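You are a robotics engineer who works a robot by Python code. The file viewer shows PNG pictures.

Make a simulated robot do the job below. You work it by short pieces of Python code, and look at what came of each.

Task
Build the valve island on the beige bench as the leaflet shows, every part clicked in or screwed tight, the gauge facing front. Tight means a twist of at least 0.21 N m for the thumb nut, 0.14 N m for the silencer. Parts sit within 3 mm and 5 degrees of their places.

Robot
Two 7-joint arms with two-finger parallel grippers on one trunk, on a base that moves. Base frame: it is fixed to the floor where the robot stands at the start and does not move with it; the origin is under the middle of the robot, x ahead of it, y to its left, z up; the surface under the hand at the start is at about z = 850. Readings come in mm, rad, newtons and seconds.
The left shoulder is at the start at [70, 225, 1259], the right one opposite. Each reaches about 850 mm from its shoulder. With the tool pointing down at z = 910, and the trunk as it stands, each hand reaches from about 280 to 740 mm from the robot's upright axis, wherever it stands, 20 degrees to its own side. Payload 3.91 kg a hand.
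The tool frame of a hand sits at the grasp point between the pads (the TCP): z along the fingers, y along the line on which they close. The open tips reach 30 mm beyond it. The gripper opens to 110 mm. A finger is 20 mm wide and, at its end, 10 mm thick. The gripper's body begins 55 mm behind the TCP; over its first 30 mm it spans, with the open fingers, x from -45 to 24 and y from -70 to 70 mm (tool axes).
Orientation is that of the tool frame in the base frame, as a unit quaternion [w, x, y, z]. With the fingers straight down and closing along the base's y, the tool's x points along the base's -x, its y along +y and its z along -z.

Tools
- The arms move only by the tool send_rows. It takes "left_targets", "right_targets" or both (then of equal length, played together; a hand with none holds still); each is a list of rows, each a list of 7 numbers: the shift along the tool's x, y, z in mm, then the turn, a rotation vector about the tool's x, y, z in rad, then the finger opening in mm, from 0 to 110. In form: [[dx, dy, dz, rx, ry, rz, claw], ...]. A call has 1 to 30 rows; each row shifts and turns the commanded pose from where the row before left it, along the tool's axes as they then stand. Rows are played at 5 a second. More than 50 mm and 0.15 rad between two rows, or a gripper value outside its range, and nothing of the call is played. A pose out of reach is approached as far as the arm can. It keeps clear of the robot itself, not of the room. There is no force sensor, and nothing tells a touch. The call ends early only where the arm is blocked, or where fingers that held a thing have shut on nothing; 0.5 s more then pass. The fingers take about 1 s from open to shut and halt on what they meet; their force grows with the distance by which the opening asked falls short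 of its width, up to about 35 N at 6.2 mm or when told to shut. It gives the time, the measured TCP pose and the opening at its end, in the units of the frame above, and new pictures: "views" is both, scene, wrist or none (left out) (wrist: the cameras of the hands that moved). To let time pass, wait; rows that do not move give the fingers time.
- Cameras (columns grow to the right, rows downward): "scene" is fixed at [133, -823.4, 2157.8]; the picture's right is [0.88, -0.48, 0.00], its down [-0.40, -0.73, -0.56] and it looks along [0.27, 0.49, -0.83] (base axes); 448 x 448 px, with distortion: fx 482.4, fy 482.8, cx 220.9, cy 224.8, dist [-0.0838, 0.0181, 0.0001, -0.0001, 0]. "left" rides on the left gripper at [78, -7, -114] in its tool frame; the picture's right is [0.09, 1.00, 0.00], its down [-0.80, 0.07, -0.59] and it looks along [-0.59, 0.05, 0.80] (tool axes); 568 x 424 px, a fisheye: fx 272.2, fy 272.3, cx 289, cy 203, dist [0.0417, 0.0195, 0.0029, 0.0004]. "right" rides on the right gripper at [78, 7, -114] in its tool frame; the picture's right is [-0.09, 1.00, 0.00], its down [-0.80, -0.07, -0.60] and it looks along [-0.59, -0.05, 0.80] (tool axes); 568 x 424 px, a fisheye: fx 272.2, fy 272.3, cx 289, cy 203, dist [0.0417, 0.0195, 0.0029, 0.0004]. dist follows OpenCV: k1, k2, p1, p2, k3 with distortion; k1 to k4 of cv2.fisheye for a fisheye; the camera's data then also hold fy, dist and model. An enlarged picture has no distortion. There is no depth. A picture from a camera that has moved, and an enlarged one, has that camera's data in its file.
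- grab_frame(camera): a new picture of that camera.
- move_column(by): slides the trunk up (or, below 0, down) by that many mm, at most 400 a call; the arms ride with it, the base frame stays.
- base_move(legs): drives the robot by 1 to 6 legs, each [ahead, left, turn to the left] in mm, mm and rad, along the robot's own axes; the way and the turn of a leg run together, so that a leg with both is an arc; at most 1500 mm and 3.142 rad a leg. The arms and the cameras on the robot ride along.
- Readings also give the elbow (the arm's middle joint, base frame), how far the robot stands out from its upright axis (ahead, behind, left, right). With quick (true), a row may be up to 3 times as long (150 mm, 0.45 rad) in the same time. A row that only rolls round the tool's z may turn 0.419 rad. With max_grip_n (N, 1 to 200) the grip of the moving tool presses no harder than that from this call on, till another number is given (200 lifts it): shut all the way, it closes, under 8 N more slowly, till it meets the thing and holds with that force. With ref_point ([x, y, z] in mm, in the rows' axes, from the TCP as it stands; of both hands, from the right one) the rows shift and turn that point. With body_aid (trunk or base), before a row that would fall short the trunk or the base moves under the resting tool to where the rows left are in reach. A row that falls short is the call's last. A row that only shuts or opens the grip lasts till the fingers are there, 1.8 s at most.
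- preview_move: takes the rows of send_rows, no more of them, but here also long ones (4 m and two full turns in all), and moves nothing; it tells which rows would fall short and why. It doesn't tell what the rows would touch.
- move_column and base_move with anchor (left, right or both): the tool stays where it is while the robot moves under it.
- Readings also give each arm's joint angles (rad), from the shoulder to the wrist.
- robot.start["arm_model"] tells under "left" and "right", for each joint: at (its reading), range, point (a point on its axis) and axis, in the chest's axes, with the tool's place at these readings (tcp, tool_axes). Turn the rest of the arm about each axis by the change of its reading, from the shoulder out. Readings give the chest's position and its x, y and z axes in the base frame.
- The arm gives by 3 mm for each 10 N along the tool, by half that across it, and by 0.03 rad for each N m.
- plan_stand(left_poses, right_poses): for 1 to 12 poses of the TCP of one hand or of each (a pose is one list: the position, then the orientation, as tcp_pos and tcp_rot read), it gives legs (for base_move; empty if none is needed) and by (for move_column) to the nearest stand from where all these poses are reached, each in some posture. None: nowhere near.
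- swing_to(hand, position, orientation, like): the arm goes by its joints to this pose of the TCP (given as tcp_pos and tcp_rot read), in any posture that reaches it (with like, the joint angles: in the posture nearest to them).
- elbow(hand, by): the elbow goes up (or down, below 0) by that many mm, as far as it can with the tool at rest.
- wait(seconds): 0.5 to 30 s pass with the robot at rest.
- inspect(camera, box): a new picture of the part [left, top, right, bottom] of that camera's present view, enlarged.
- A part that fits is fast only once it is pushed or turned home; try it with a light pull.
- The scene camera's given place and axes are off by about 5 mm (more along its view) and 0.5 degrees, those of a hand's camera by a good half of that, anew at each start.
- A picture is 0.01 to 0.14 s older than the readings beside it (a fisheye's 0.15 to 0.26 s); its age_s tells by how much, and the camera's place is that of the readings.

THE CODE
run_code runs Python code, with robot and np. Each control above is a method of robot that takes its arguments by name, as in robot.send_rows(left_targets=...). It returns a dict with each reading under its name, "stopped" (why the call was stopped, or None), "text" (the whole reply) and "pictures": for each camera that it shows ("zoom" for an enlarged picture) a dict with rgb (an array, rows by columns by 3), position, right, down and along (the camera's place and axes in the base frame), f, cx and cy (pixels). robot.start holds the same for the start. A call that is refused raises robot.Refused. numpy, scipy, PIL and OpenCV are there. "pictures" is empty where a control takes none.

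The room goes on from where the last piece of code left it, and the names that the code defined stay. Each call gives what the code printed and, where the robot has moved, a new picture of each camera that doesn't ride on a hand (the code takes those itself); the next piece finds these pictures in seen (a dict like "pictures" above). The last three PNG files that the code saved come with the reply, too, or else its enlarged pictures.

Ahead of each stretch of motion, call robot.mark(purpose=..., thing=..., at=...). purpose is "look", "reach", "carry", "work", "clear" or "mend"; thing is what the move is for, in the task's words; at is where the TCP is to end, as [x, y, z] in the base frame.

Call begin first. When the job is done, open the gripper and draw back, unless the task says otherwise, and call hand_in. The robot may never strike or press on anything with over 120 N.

Request:
begin()

```text
The code runs in /workdir/runs/start0.
time_s: 0.0
left_tcp_pos: [558.1, 91.1, 1189.5]
left_tcp_rot: [0.001, 0.001, 1.0, 0.001]
left_finger_gap: 110.0
left_joint angles: [2.269, 0.168, -2.126, 1.22, -1.461, 0.777, 2.468]
left_elbow: [305.5, 258.5, 1443.3]
right_tcp_pos: [496.2, -360.4, 1157.1]
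right_tcp_rot: [-0.001, 0.0, 1.0, 0.0]
right_finger_gap: 110.0
right_joint angles: [-0.525, 2.409, 0.511, 1.623, -1.321, 0.684, 2.149]
right_elbow: [201.4, -419.9, 1450.2]
trunk travel left (down, up): [-754.0, 186.0]
robot x, y, heading: [0.4, -2.6, 0.001]
stands out: [610.0, 265.0, 336.0, 500.0]
chest position: [5.9, -1.7, 1258.8]
chest axes: [[1.0, 0.0, -0.0044], [0.0, 1.0, 0.0012], [0.0044, -0.0012, 1.0]]
at 0 s; pictures: scene
```

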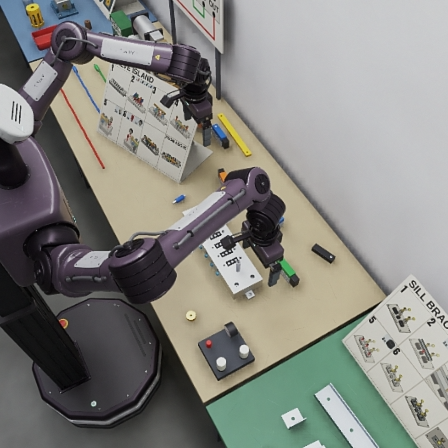

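```python
from PIL import Image
import cv2, json
print(robot.start.keys())
print(robot.start['text'])
print(robot.start['arm_model'])
def save(p,name,scale=1):
    im=Image.fromarray(p['rgb'])
    if scale!=1: im=im.resize((int(im.width*scale),int(im.height*scale)),Image.LANCZOS)
    im.save(name)
S=robot.grab_frame(camera='scene')['pictures']['scene']
L=robot.grab_frame(camera='left')['pictures']['left']
R=robot.grab_frame(camera='right')['pictures']['right']
print({k:v for k,v in L.items() if k!='rgb'})
print({k:v for k,v in S.items() if k!='rgb'})
save(S,'s.png',2);save(L,'l.png',2);save(R,'r.png',2)
```

```text
dict_keys(['stopped', 'text', 'time_s', 'left_tcp_pos', 'left_tcp_rot', 'left_finger_gap', 'left_joint angles', 'left_elbow', 'right_tcp_pos', 'right_tcp_rot', 'right_finger_gap', 'right_joint angles', 'right_elbow', 'trunk travel left (down, up)', 'robot x, y, heading', 'stands out', 'chest position', 'chest axes', 'pictures', 'arm_model'])
time_s: 0.0
left_tcp_pos: [558.1, 91.1, 1189.5]
left_tcp_rot: [0.001, 0.001, 1.0, 0.001]
left_finger_gap: 110.0
left_joint angles: [2.269, 0.168, -2.126, 1.22, -1.461, 0.777, 2.468]
left_elbow: [305.5, 258.5, 1443.3]
right_tcp_pos: [496.2, -360.4, 1157.1]
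right_tcp_rot: [-0.001, 0.0, 1.0, 0.0]
right_finger_gap: 110.0
right_joint angles: [-0.525, 2.409, 0.511, 1.623, -1.321, 0.684, 2.149]
right_elbow: [201.4, -419.9, 1450.2]
trunk travel left (down, up): [-754.0, 186.0]
robot x, y, heading: [0.4, -2.6, 0.001]
stands out: [610.0, 265.0, 336.0, 500.0]
chest position: [5.9, -1.7, 1258.8]
chest axes: [[1.0, 0.0, -0.0044], [0.0, 1.0, 0.0012], [0.0044, -0.0012, 1.0]]
{'left': {'at': [2.26945, 0.16842, -2.12616, 1.22068, -1.46049, 0.77615, 2.46877], 'range': [[-1.15192, 2.96706], [-0.40143, 2.56563], [-2.56563, 2.56563], [0.03491, 2.51327], [-1.46608, 1.46608], [-2.00713, 2.00713], [-3.00197, 3.00197]], 'point': [[64.4, 156.6, 0.3], [64.4, 226.6, 0.2], [132.1, 241.7, 57.6], [299.0, 260.3, 185.2], [503.9, 61.3, 178.8], [545.5, 93.9, 125.6], [545.9, 93.9, 70.6]], 'axis': [[0.0, -1.0, 0.0012], [-0.6466, 0.0009, 0.7629], [-0.7521, -0.1683, -0.6372], [0.482, 0.5189, -0.706], [-0.5523, -0.4455, -0.7046], [-0.6229, 0.7822, -0.0063], [-0.0083, 0.0014, 1.0]], 'slides': [False, False, False, False, False, False, False], 'tcp': [547.1, 93.7, -64.4], 'tool_axes': [[-1.0, 0.0004, -0.0083], [0.0004, 1.0, -0.0014], [0.0083, -0.0014, -1.0]]}, 'right': {'at': [-0.52622, 2.40908, 0.51173, 1.62316, -1.32174, 0.68434, 2.14885], 'range': [[-1.15192, 2.96706], [-0.40143, 2.56563], [-2.56563, 2.56563], [0.03491, 2.51327], [-1.46608, 1.46608], [-2.00713, 2.00713], [-3.00197, 3.00197]], 'point': [[64.4, -153.4, 0.7], [64.4, -223.4, 0.8], [97.8, -283.6, 58.8], [194.0, -416.5, 191.4], [458.4, -316.0, 151.5], [484.7, -355.8, 93.6], [485.2, -355.9, 38.6]], 'axis': [[0.0, -1.0, 0.0012], [-0.867, 0.0006, 0.4984], [0.3705, -0.6679, 0.6454], [-0.134, 0.6492, 0.7488], [0.4182, -0.648, 0.6366], [0.8376, 0.5462, 0.0056], [0.0079, -0.0018, -1.0]], 'slides': [False,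 False, False, False, False, False, False], 'tcp': [486.2, -356.1, -96.4], 'tool_axes': [[-1.0, 0.0003, -0.0079], [0.0003, 1.0, -0.0018], [0.0079, -0.0018, -1.0]]}}
{'position': array([ 478.5,   82.9, 1303.5]), 'right': array([-8.780e-02,  9.962e-01,  5.000e-04]), 'down': array([0.8016, 0.0704, 0.5936]), 'along': array([ 0.5913,  0.0525, -0.8048]), 'f': 272.2, 'cx': 289.0, 'cy': 203.0, 'fy': 272.3, 'dist': array([0.0417, 0.0195, 0.0029, 0.0004]), 'model': 'fisheye', 'age_s': 0.184}
{'position': array([ 133. , -823.4, 2157.8]), 'right': array([ 0.8783, -0.478 ,  0.    ]), 'down': array([-0.3974, -0.7302, -0.5558]), 'along': array([ 0.2657,  0.4881, -0.8313]), 'f': 482.4, 'cx': 220.9, 'cy': 224.8, 'fy': 482.8, 'dist': array([-0.0838,  0.0181,  0.0001, -0.0001,  0.    ]), 'model': 'radial', 'age_s': 0.022}
at 0 s; pictures: s.png, l.png, r.png
```

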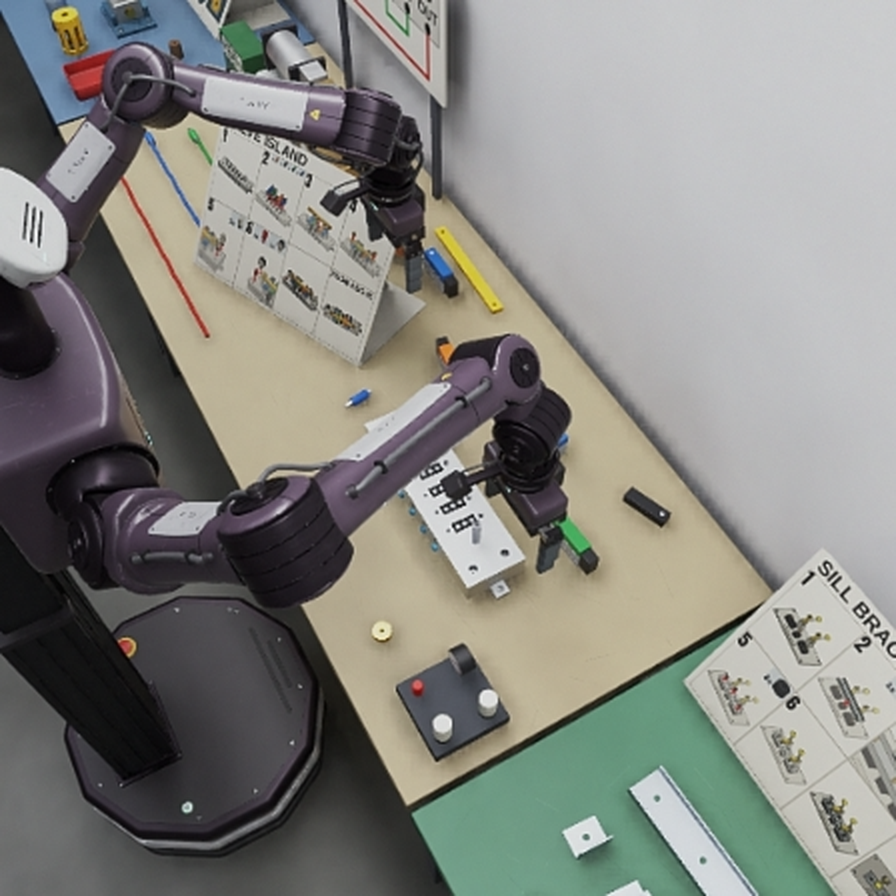

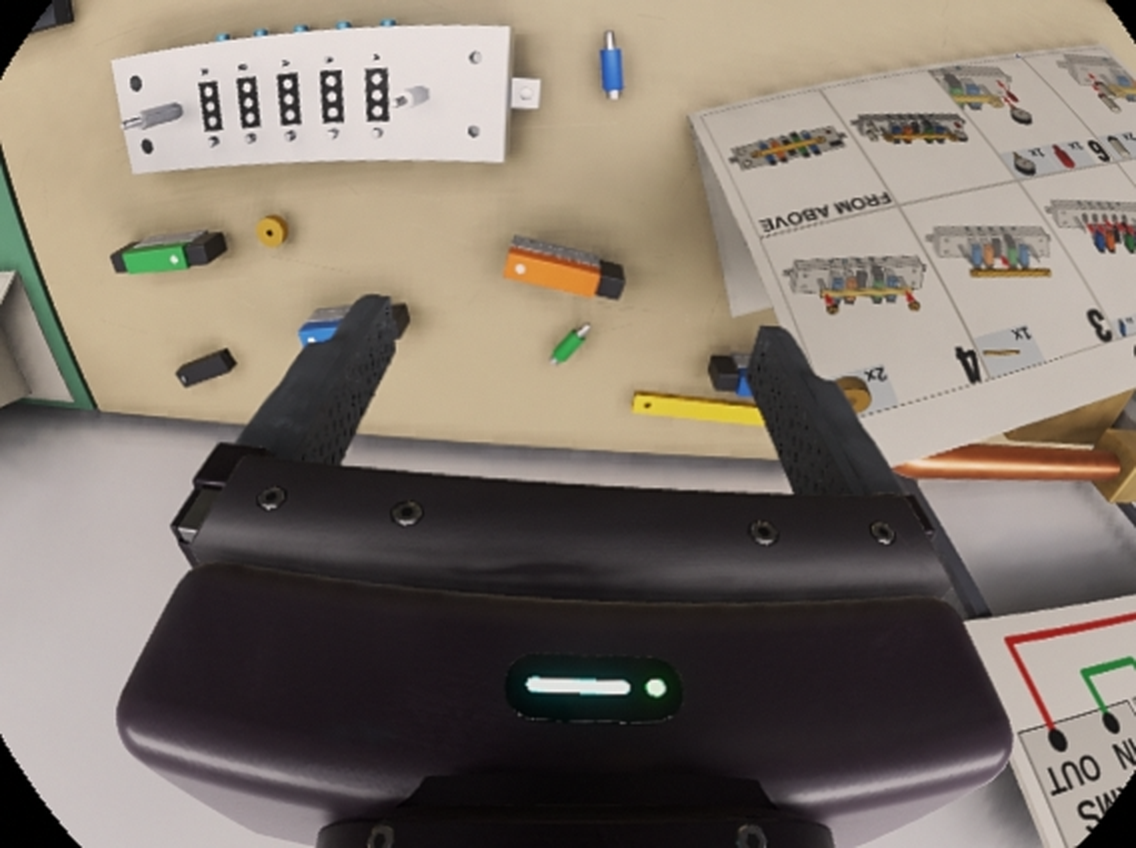

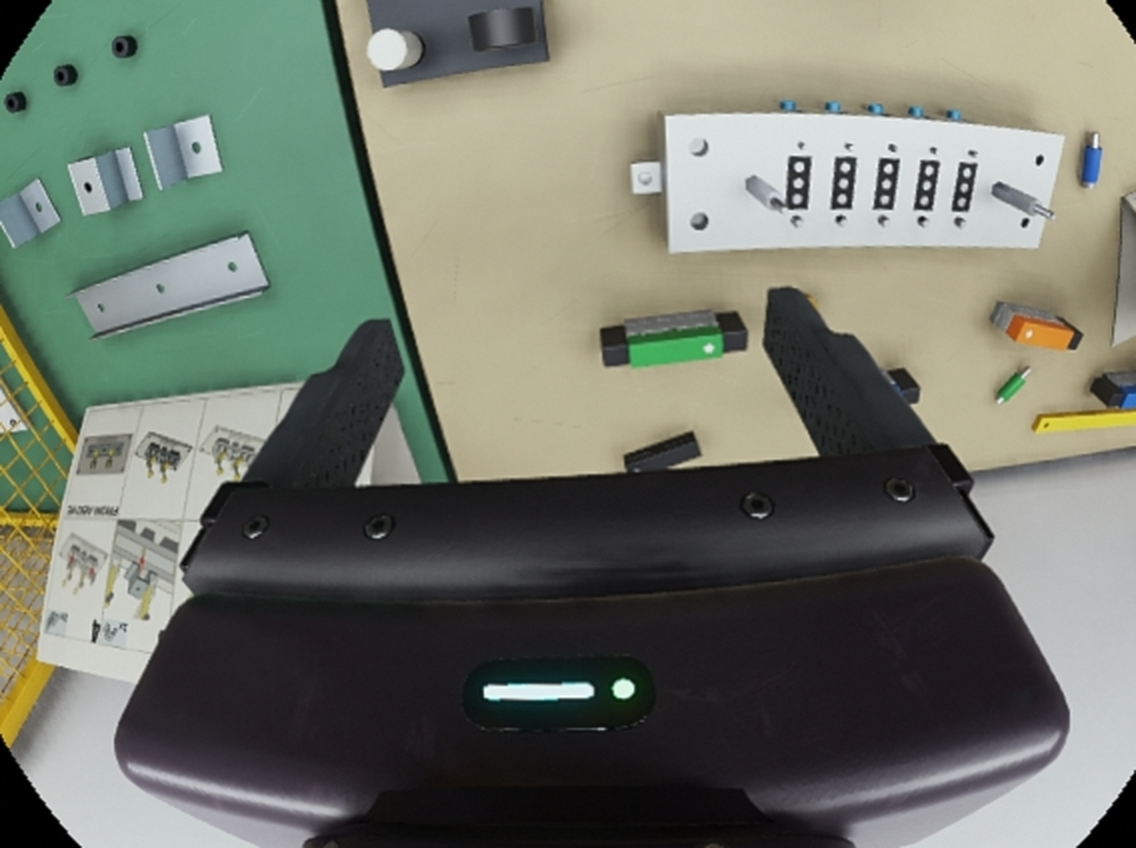

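```python
def zoom(cam,box,name=None,scale=1,rot=False):
    p=robot.inspect(camera=cam,box=[int(b) for b in box])['pictures']['zoom']
    if name:
        im=Image.fromarray(p['rgb'])
        if scale!=1: im=im.resize((int(im.width*scale),int(im.height*scale)),Image.LANCZOS)
        if rot: im=im.rotate(180)
        im.save(name)
    return p
z=zoom('scene',[90,58,215,188],'a.png',2)
print(z['rgb'].shape,{k:v for k,v in z.items() if k!='rgb'})
z=zoom('left',[340,10,568,230],'b.png',2,True)
print(z['rgb'].shape,{k:v for k,v in z.items() if k!='rgb'})
```

```text
(448, 448, 3) {'position': array([ 133. , -823.4, 2157.8]), 'right': array([ 0.8783, -0.478 ,  0.    ]), 'down': array([-0.3974, -0.7302, -0.5558]), 'along': array([ 0.2657,  0.4881, -0.8313]), 'f': 1630.0, 'cx': 458.5, 'cy': 572.3, 'age_s': 0.022}
(568, 568, 3) {'position': array([ 478.5,   82.9, 1303.5]), 'right': array([-8.780e-02,  9.962e-01,  5.000e-04]), 'down': array([0.8016, 0.0704, 0.5936]), 'along': array([ 0.5913,  0.0525, -0.8048]), 'f': 248.5, 'cx': 34.8, 'cy': 532.8, 'age_s': 0.184}
at 0 s; pictures: a.png, b.png
```

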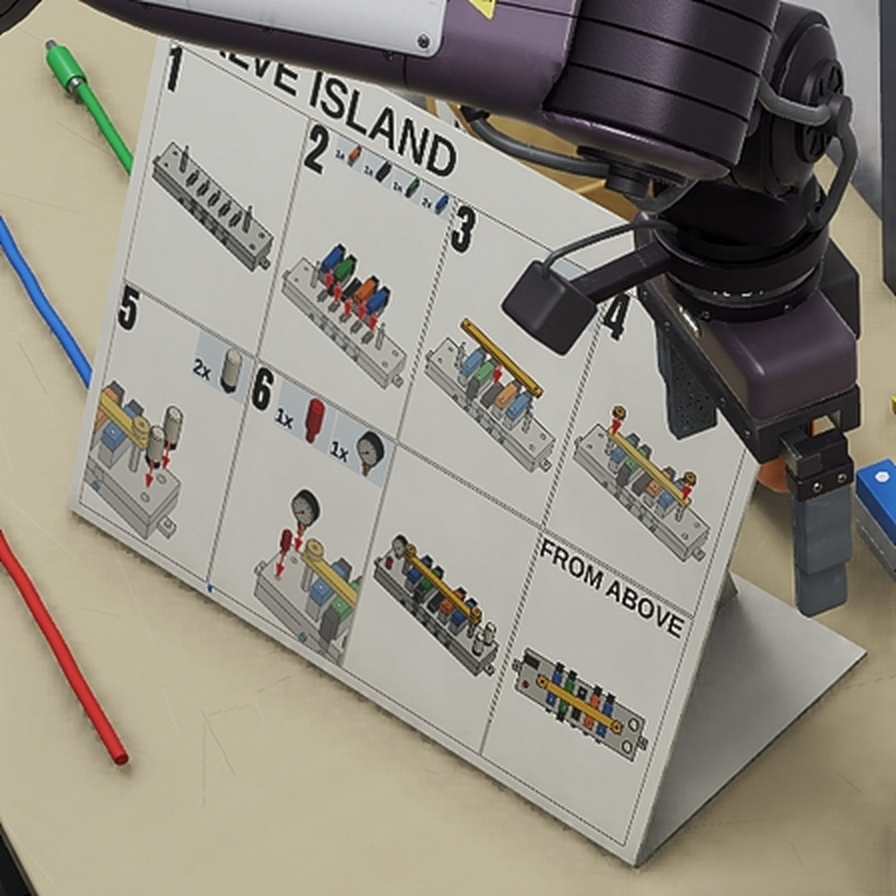

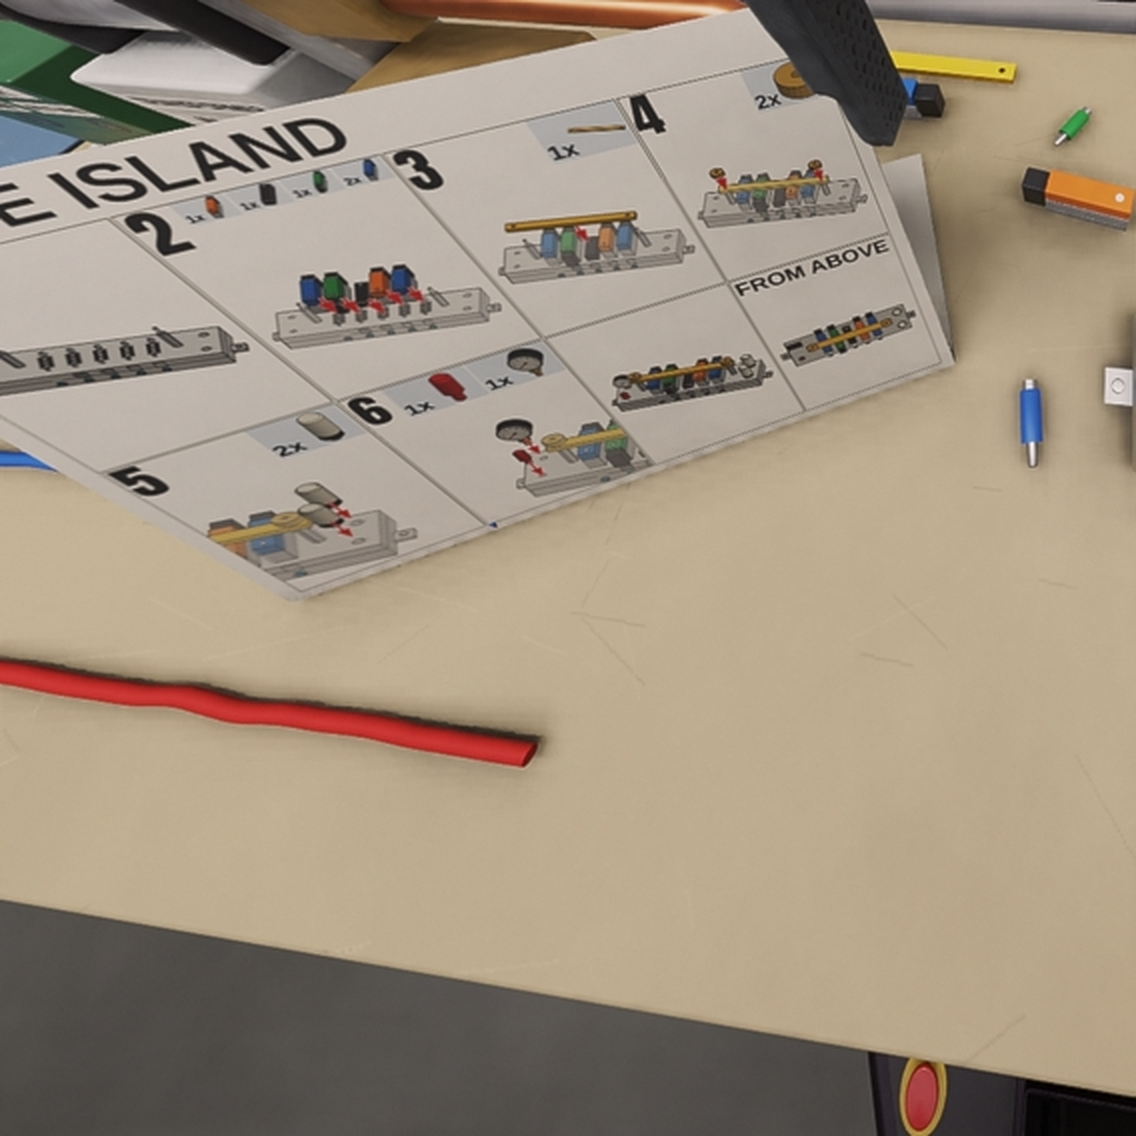

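```python
from scipy.spatial.transform import Rotation as Rot
def camR(p):
    M=np.array([p['right'],p['down'],p['along']],float)
    U,_,Vt=np.linalg.svd(M); return U@Vt
def proj(p,X):
    X=np.atleast_2d(np.array(X,float))
    c=(X-p['position'])@camR(p).T
    x=c[:,0]/c[:,2];y=c[:,1]/c[:,2]
    m=p.get('model');fy=p.get('fy',p['f'])
    if m=='fisheye':
        r=np.hypot(c[:,0],c[:,1]);th=np.arctan2(r,c[:,2]);k=p['dist']
        td=th*(1+k[0]*th**2+k[1]*th**4+k[2]*th**6+k[3]*th**8)
        x=td*c[:,0]/np.maximum(r,1e-9);y=td*c[:,1]/np.maximum(r,1e-9)
    elif m=='radial':
        k1,k2,p1,p2,k3=p['dist'];r2=x*x+y*y;s=1+k1*r2+k2*r2**2+k3*r2**3
        x,y=x*s+2*p1*x*y+p2*(r2+2*x*x),y*s+p1*(r2+2*y*y)+2*p2*x*y
    return np.stack([p['f']*x+p['cx'],fy*y+p['cy']],1)
def ray(p,uv):
    u,v=uv;fy=p.get('fy',p['f']);m=p.get('model')
    K=np.array([[p['f'],0,p['cx']],[0,fy,p['cy']],[0,0,1]])
    pt=np.array([[[u,v]]],float)
    if m=='fisheye': x,y=cv2.fisheye.undistortPoints(pt,K,np.array(p['dist'],float))[0,0]
    elif m=='radial': x,y=cv2.undistortPoints(pt,K,np.array(p['dist'],float))[0,0]
    else: x,y=(u-p['cx'])/p['f'],(v-p['cy'])/fy
    d=camR(p).T@np.array([x,y,1]);return d/np.linalg.norm(d)
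def onz(p,uv,z):
    d=ray(p,uv);o=np.array(p['position'],float);return o+d*(z-o[2])/d[2]
def tri(*obs):
    A=np.zeros((3,3));b=np.zeros(3)
    for p,uv in obs:
        d=ray(p,uv);M=np.eye(3)-np.outer(d,d);A+=M;b+=M@p['position']
    X=np.linalg.solve(A,b)
    return X,[float(np.linalg.norm(np.cross(X-p['position'],ray(p,uv)))) for p,uv in obs]
np.set_printoptions(precision=2,suppress=True,linewidth=150)
za=zoom('scene',[90,58,215,188]); zb=zoom('left',[340,10,568,230])
def ub(u,v): return ((1136-u)/2-.5,(1136-v)/2-.5)
def ua(u,v): return (u/2-.5,v/2-.5)
P1,e=tri((za,ua(625,845)),(zb,ub(940,362)));print(P1,e)
P2,e=tri((za,ua(82,508)),(zb,ub(300,590)));print(P2,e)
P3,e=tri((za,ua(309,117)),(zb,ub(110,220)));print(P3,e)
z1=zoom('scene',[115,80,165,130],'a.png',2)
z2=zoom('scene',[138,128,190,180],'b.png',2)
z3=zoom('left',[355,45,430,105],'c.png',2,True)
```

```text
[514.98 190.67 834.46] [3.2132651336928455, 3.2132651336929237]
[351.79 575.86 827.48] [8.323619543783831, 8.323619543783735]
[ 510.85  500.27 1087.96] [7.5127513387199, 7.51275133871997]
at 0 s; pictures: a.png, b.png, c.png
```

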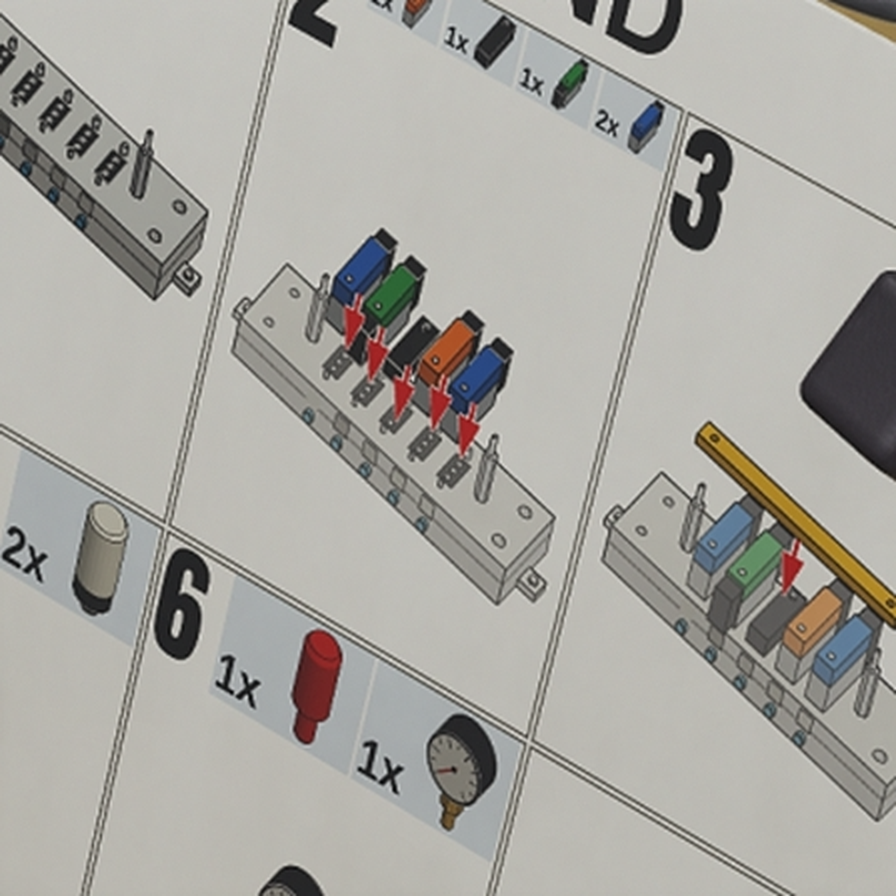

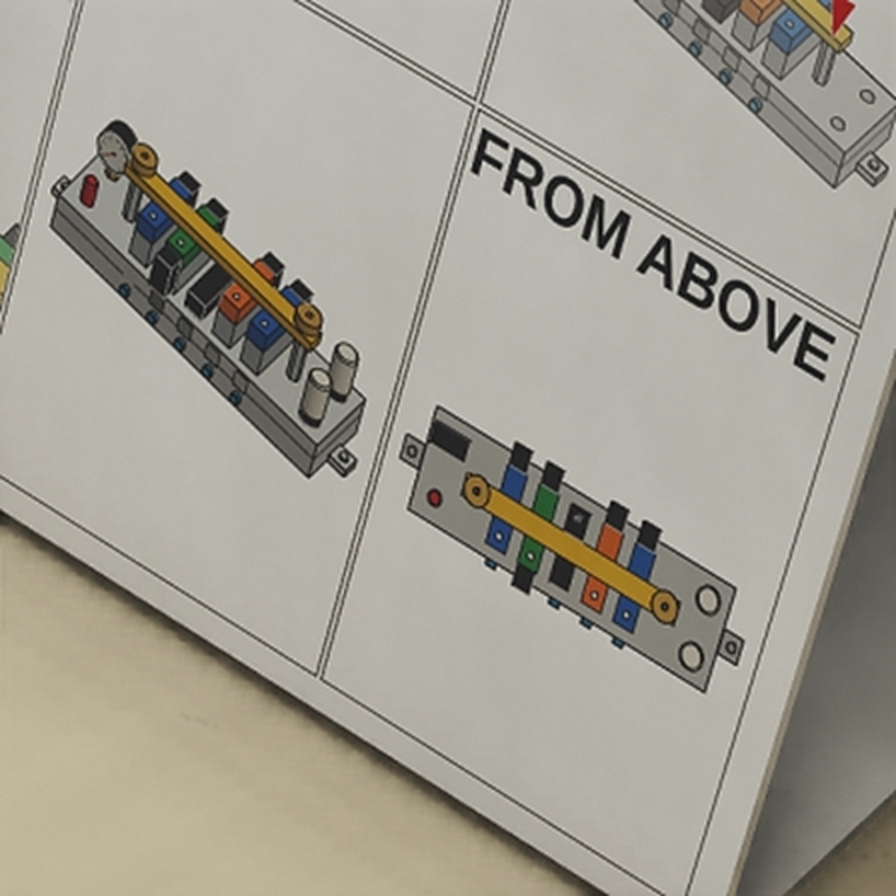

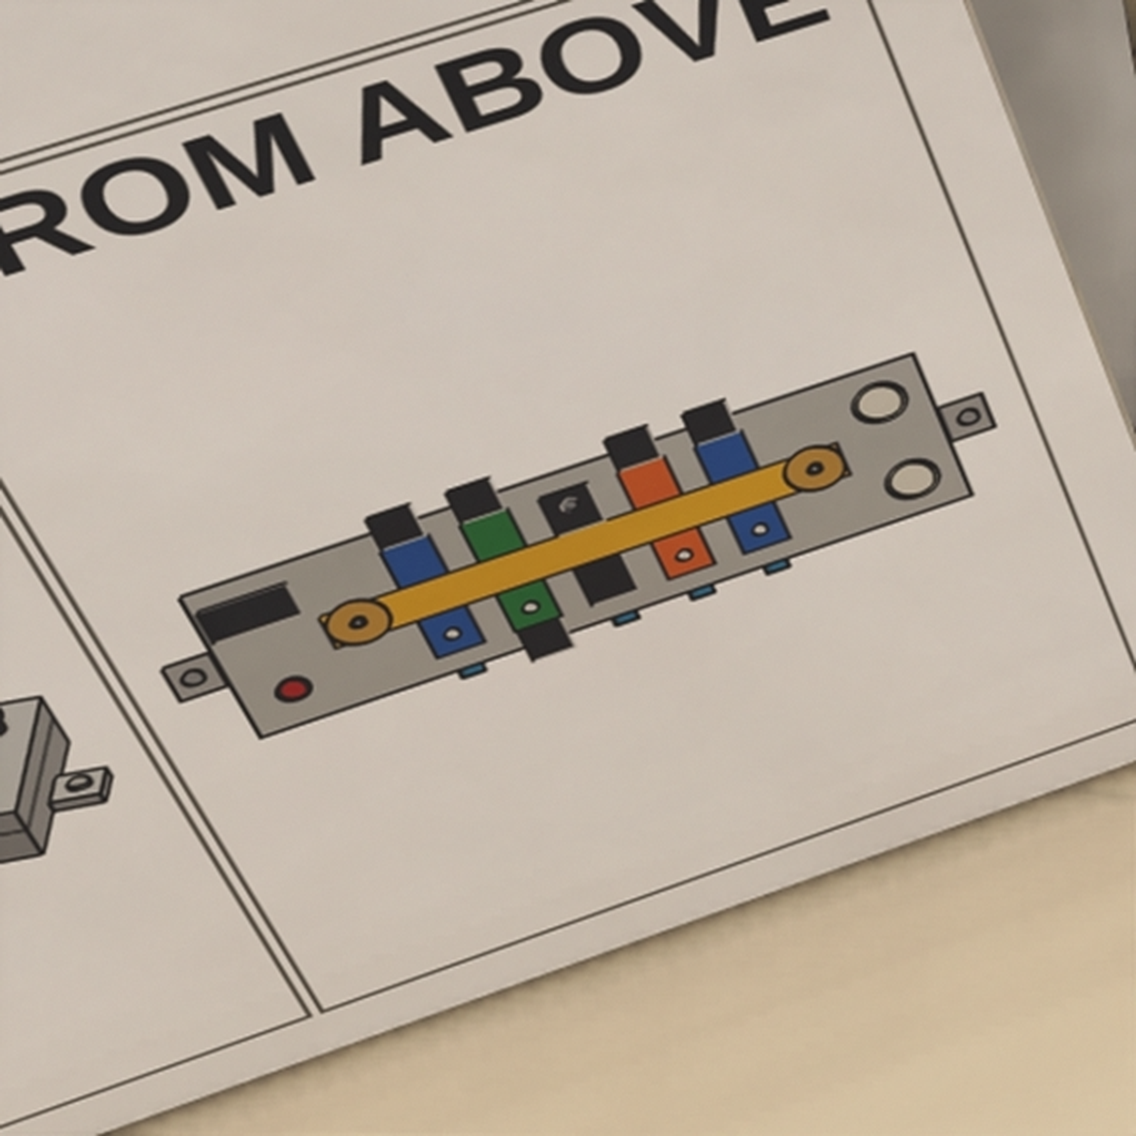

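```python
z1=zoom('scene',[96,104,144,152],'a.png',2)
z2=zoom('left',[410,25,500,105],'b.png',2,True)
z3=zoom('left',[460,75,568,175],'c.png',2,True)
```

```text
at 0 s; pictures: a.png, b.png, c.png
```

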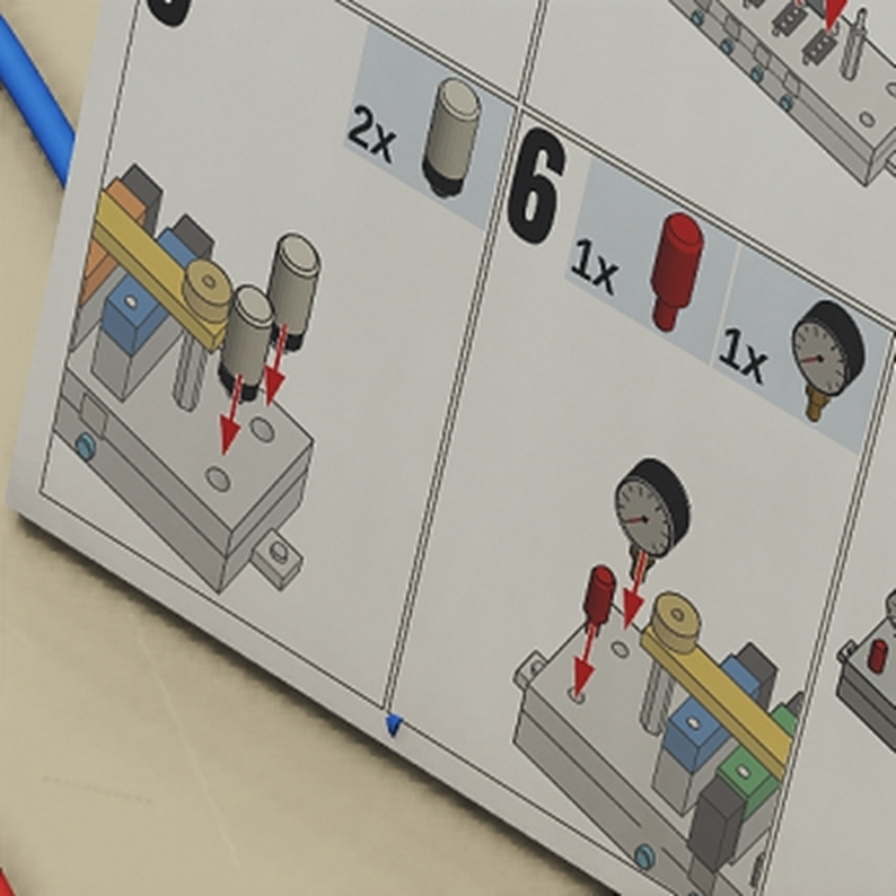

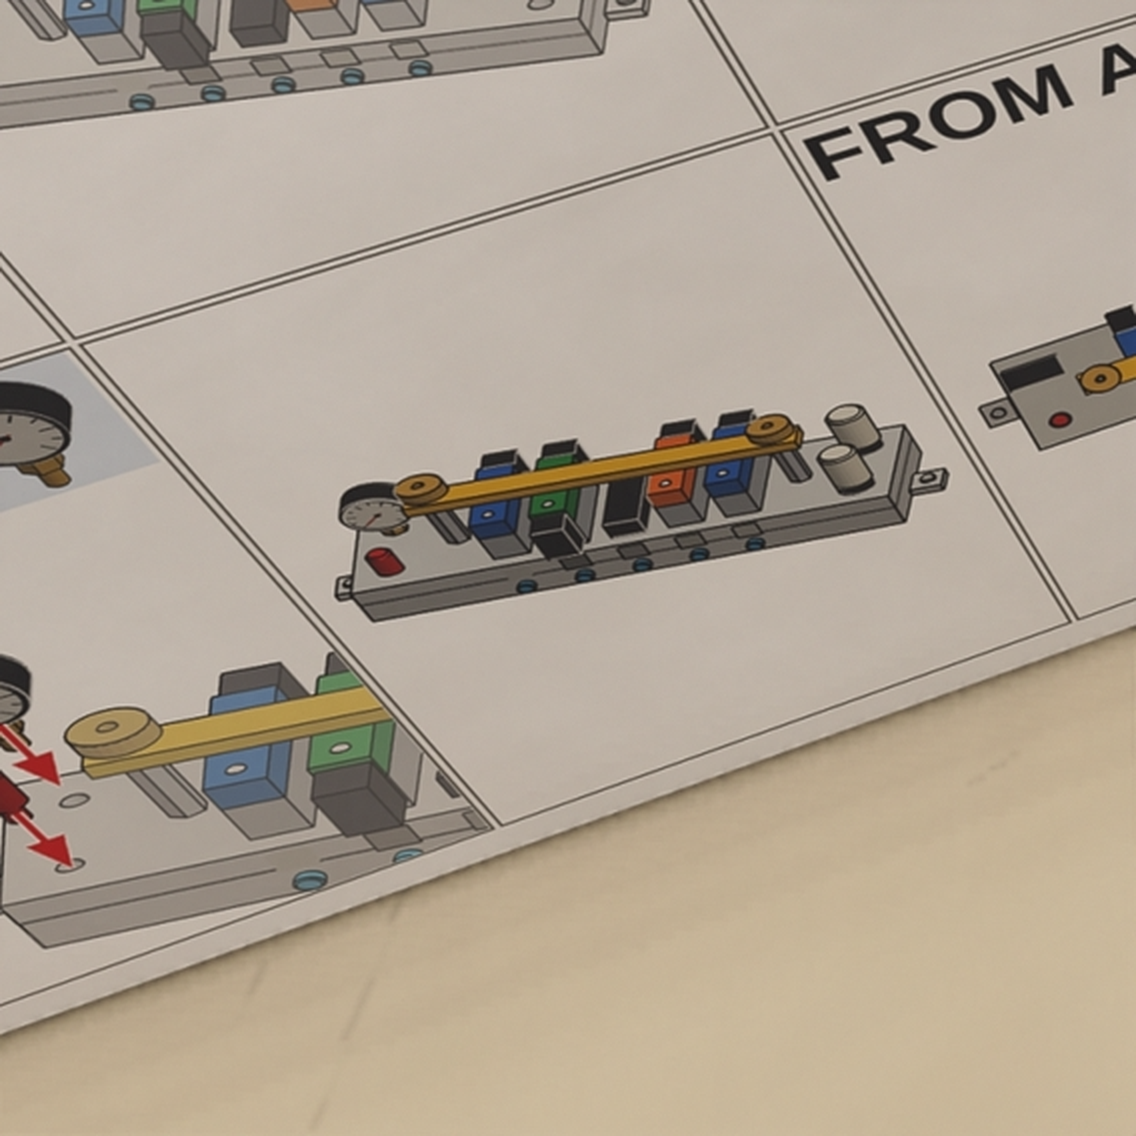

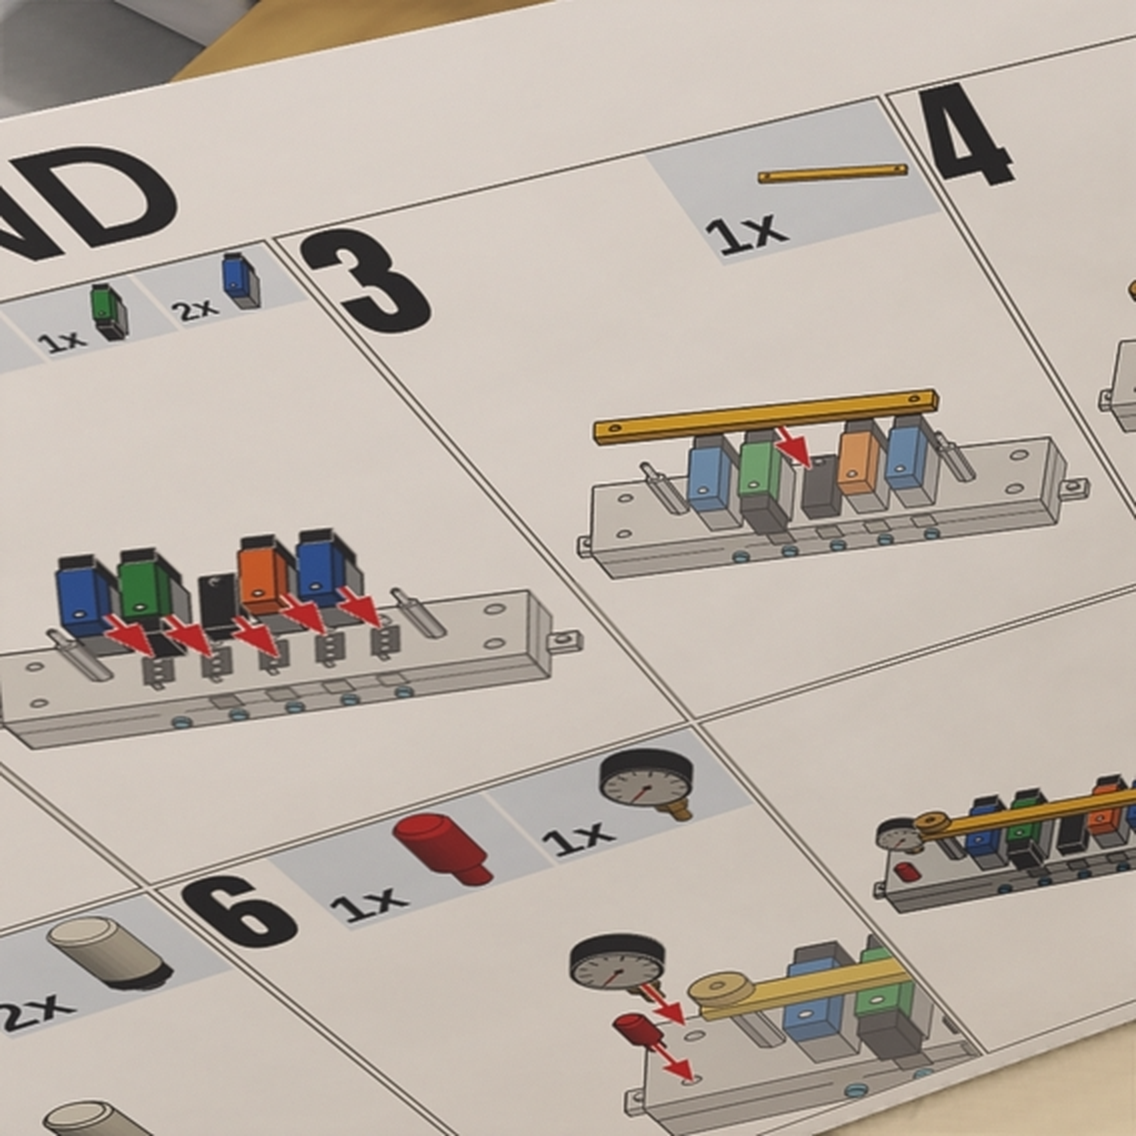

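```python
zl1=zoom('left',[50,0,170,120],'a.png',2)
zl2=zoom('left',[160,0,280,120],'b.png',2)
zr1=zoom('right',[310,30,430,150],'c.png',2)
```

```text
at 0 s; pictures: a.png, b.png, c.png
```

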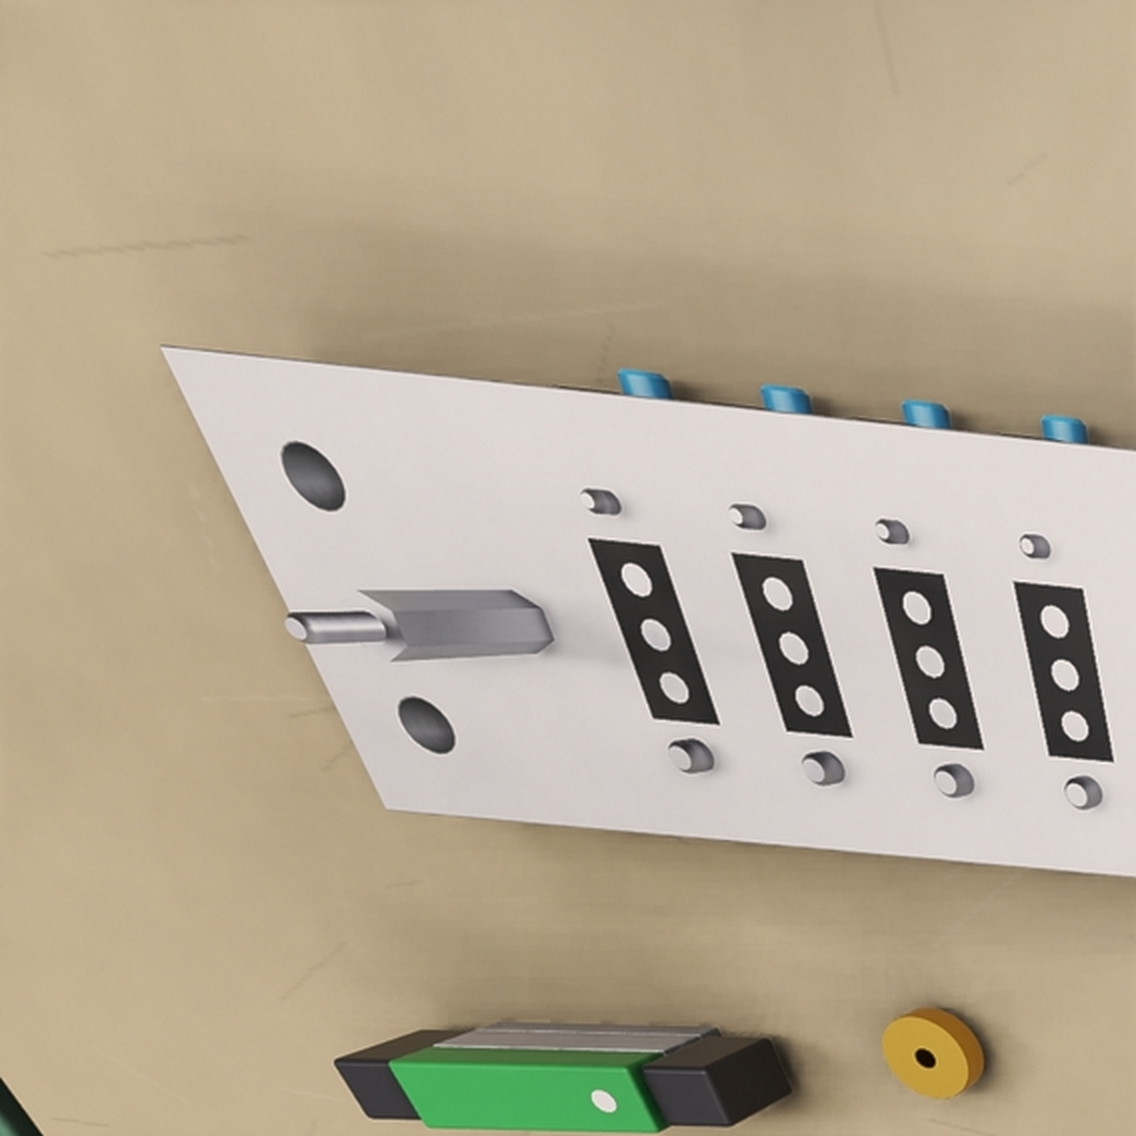

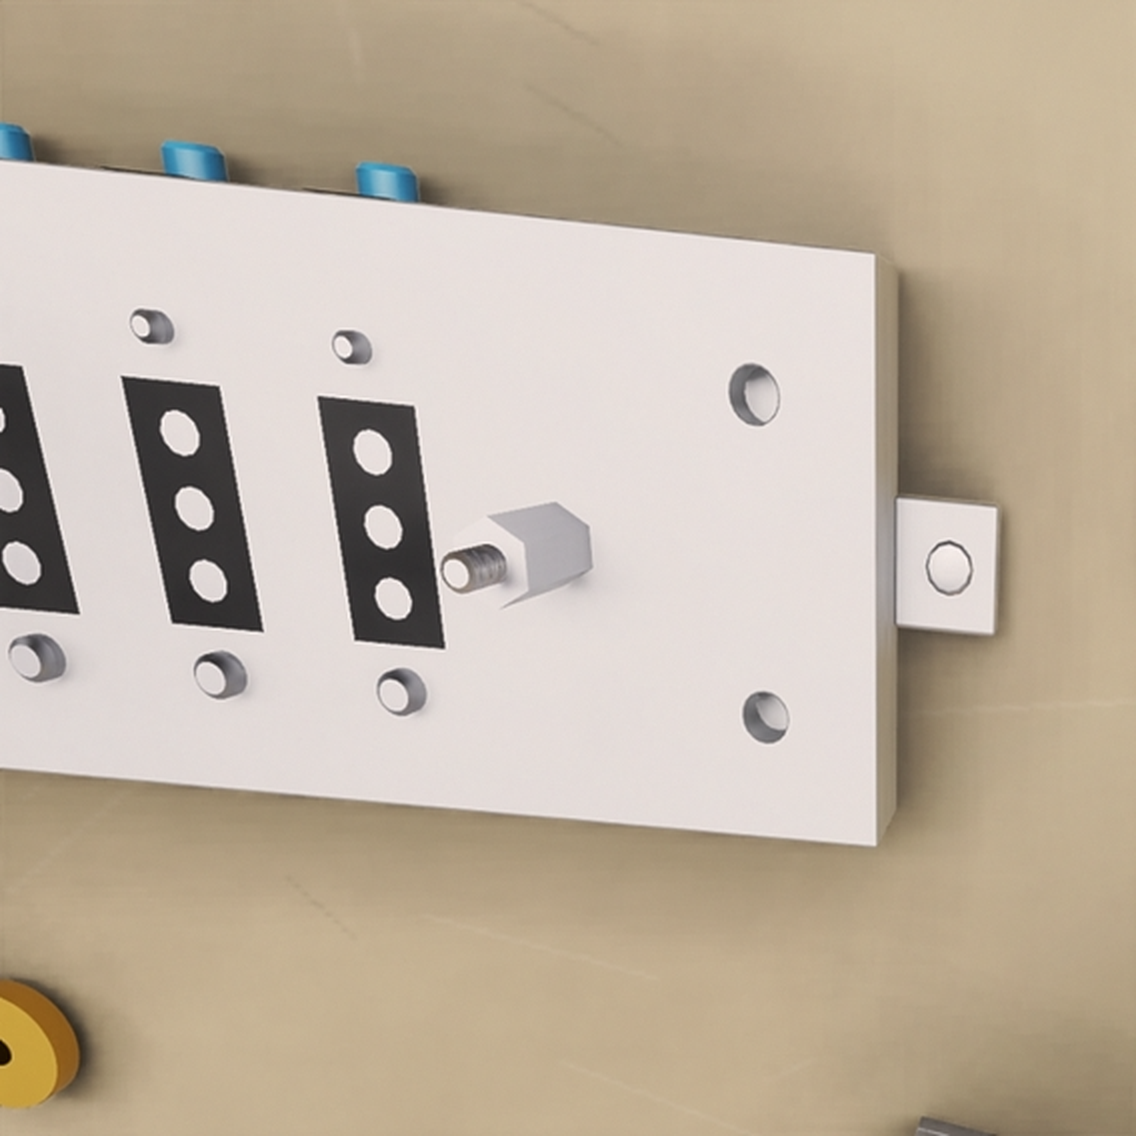

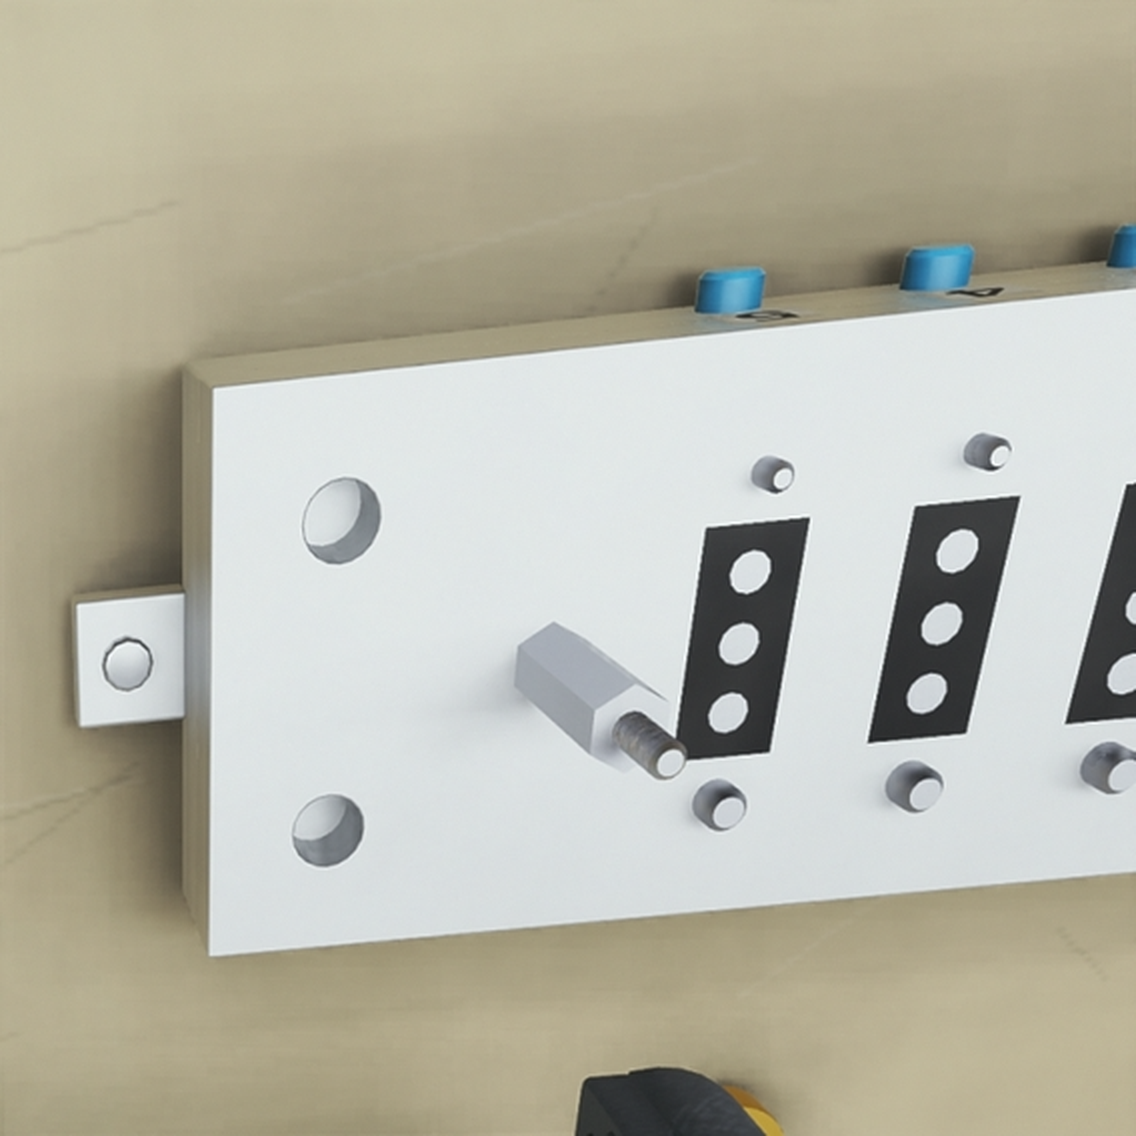

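```python
zs1=zoom('scene',[180,305,260,385],'a.png',2)
zs2=zoom('scene',[195,220,275,300],'b.png',2)
zs3=zoom('scene',[265,215,345,295],'c.png',2)
```

```text
at 0 s; pictures: a.png, b.png, c.png
```

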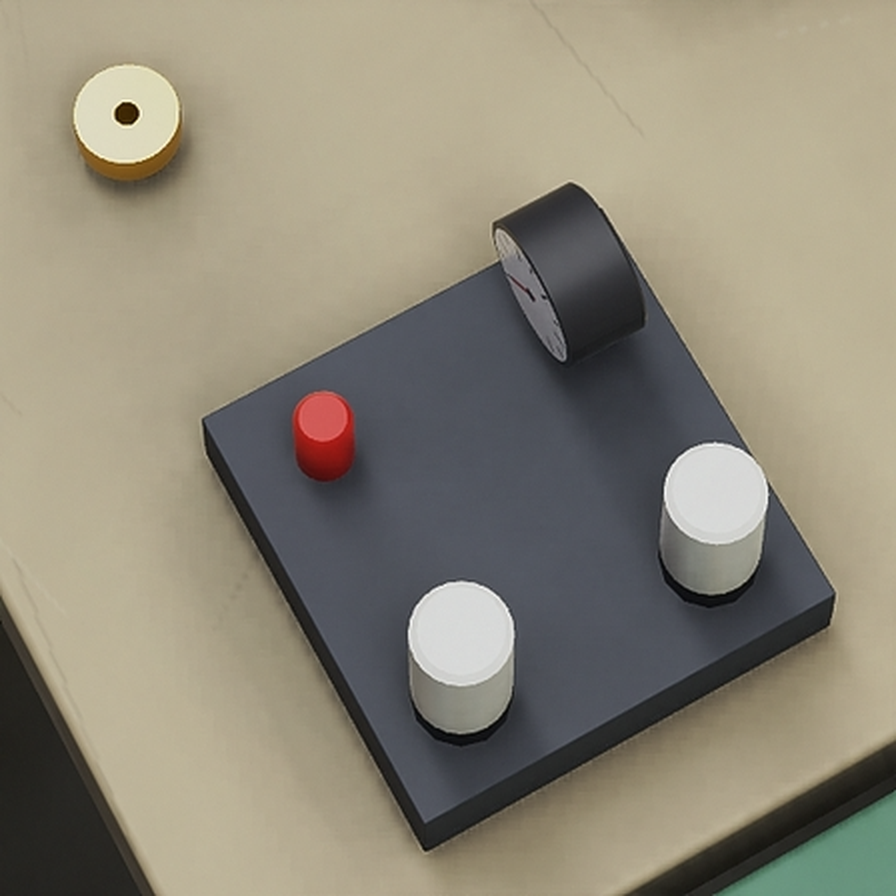

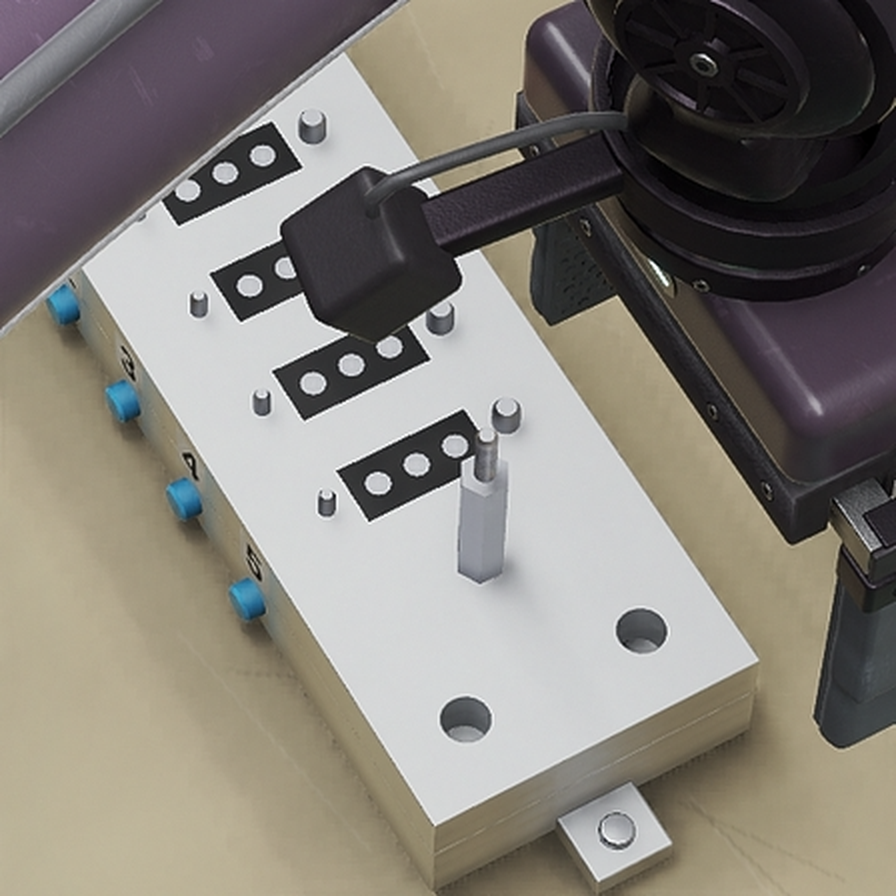

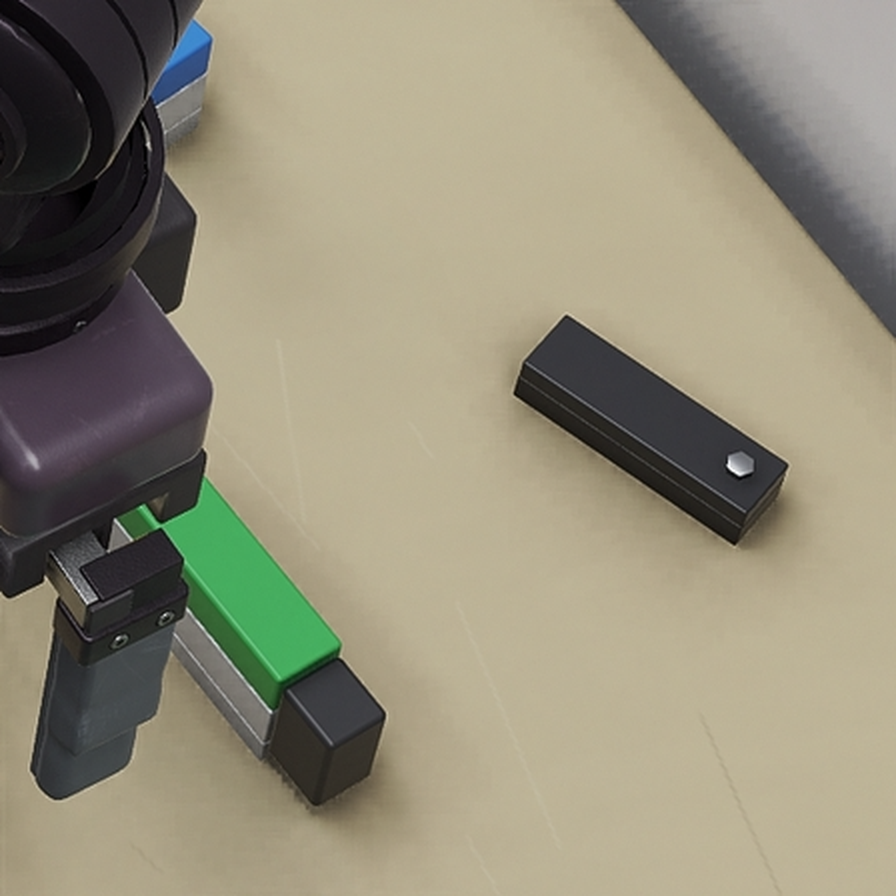

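```python
zs4=zoom('scene',[190,105,270,185],'a.png',2)
zr2=zoom('right',[420,40,540,160],'b.png',2)
zr3=zoom('right',[170,0,290,100],'c.png',2)
```

```text
at 0 s; pictures: a.png, b.png, c.png
```

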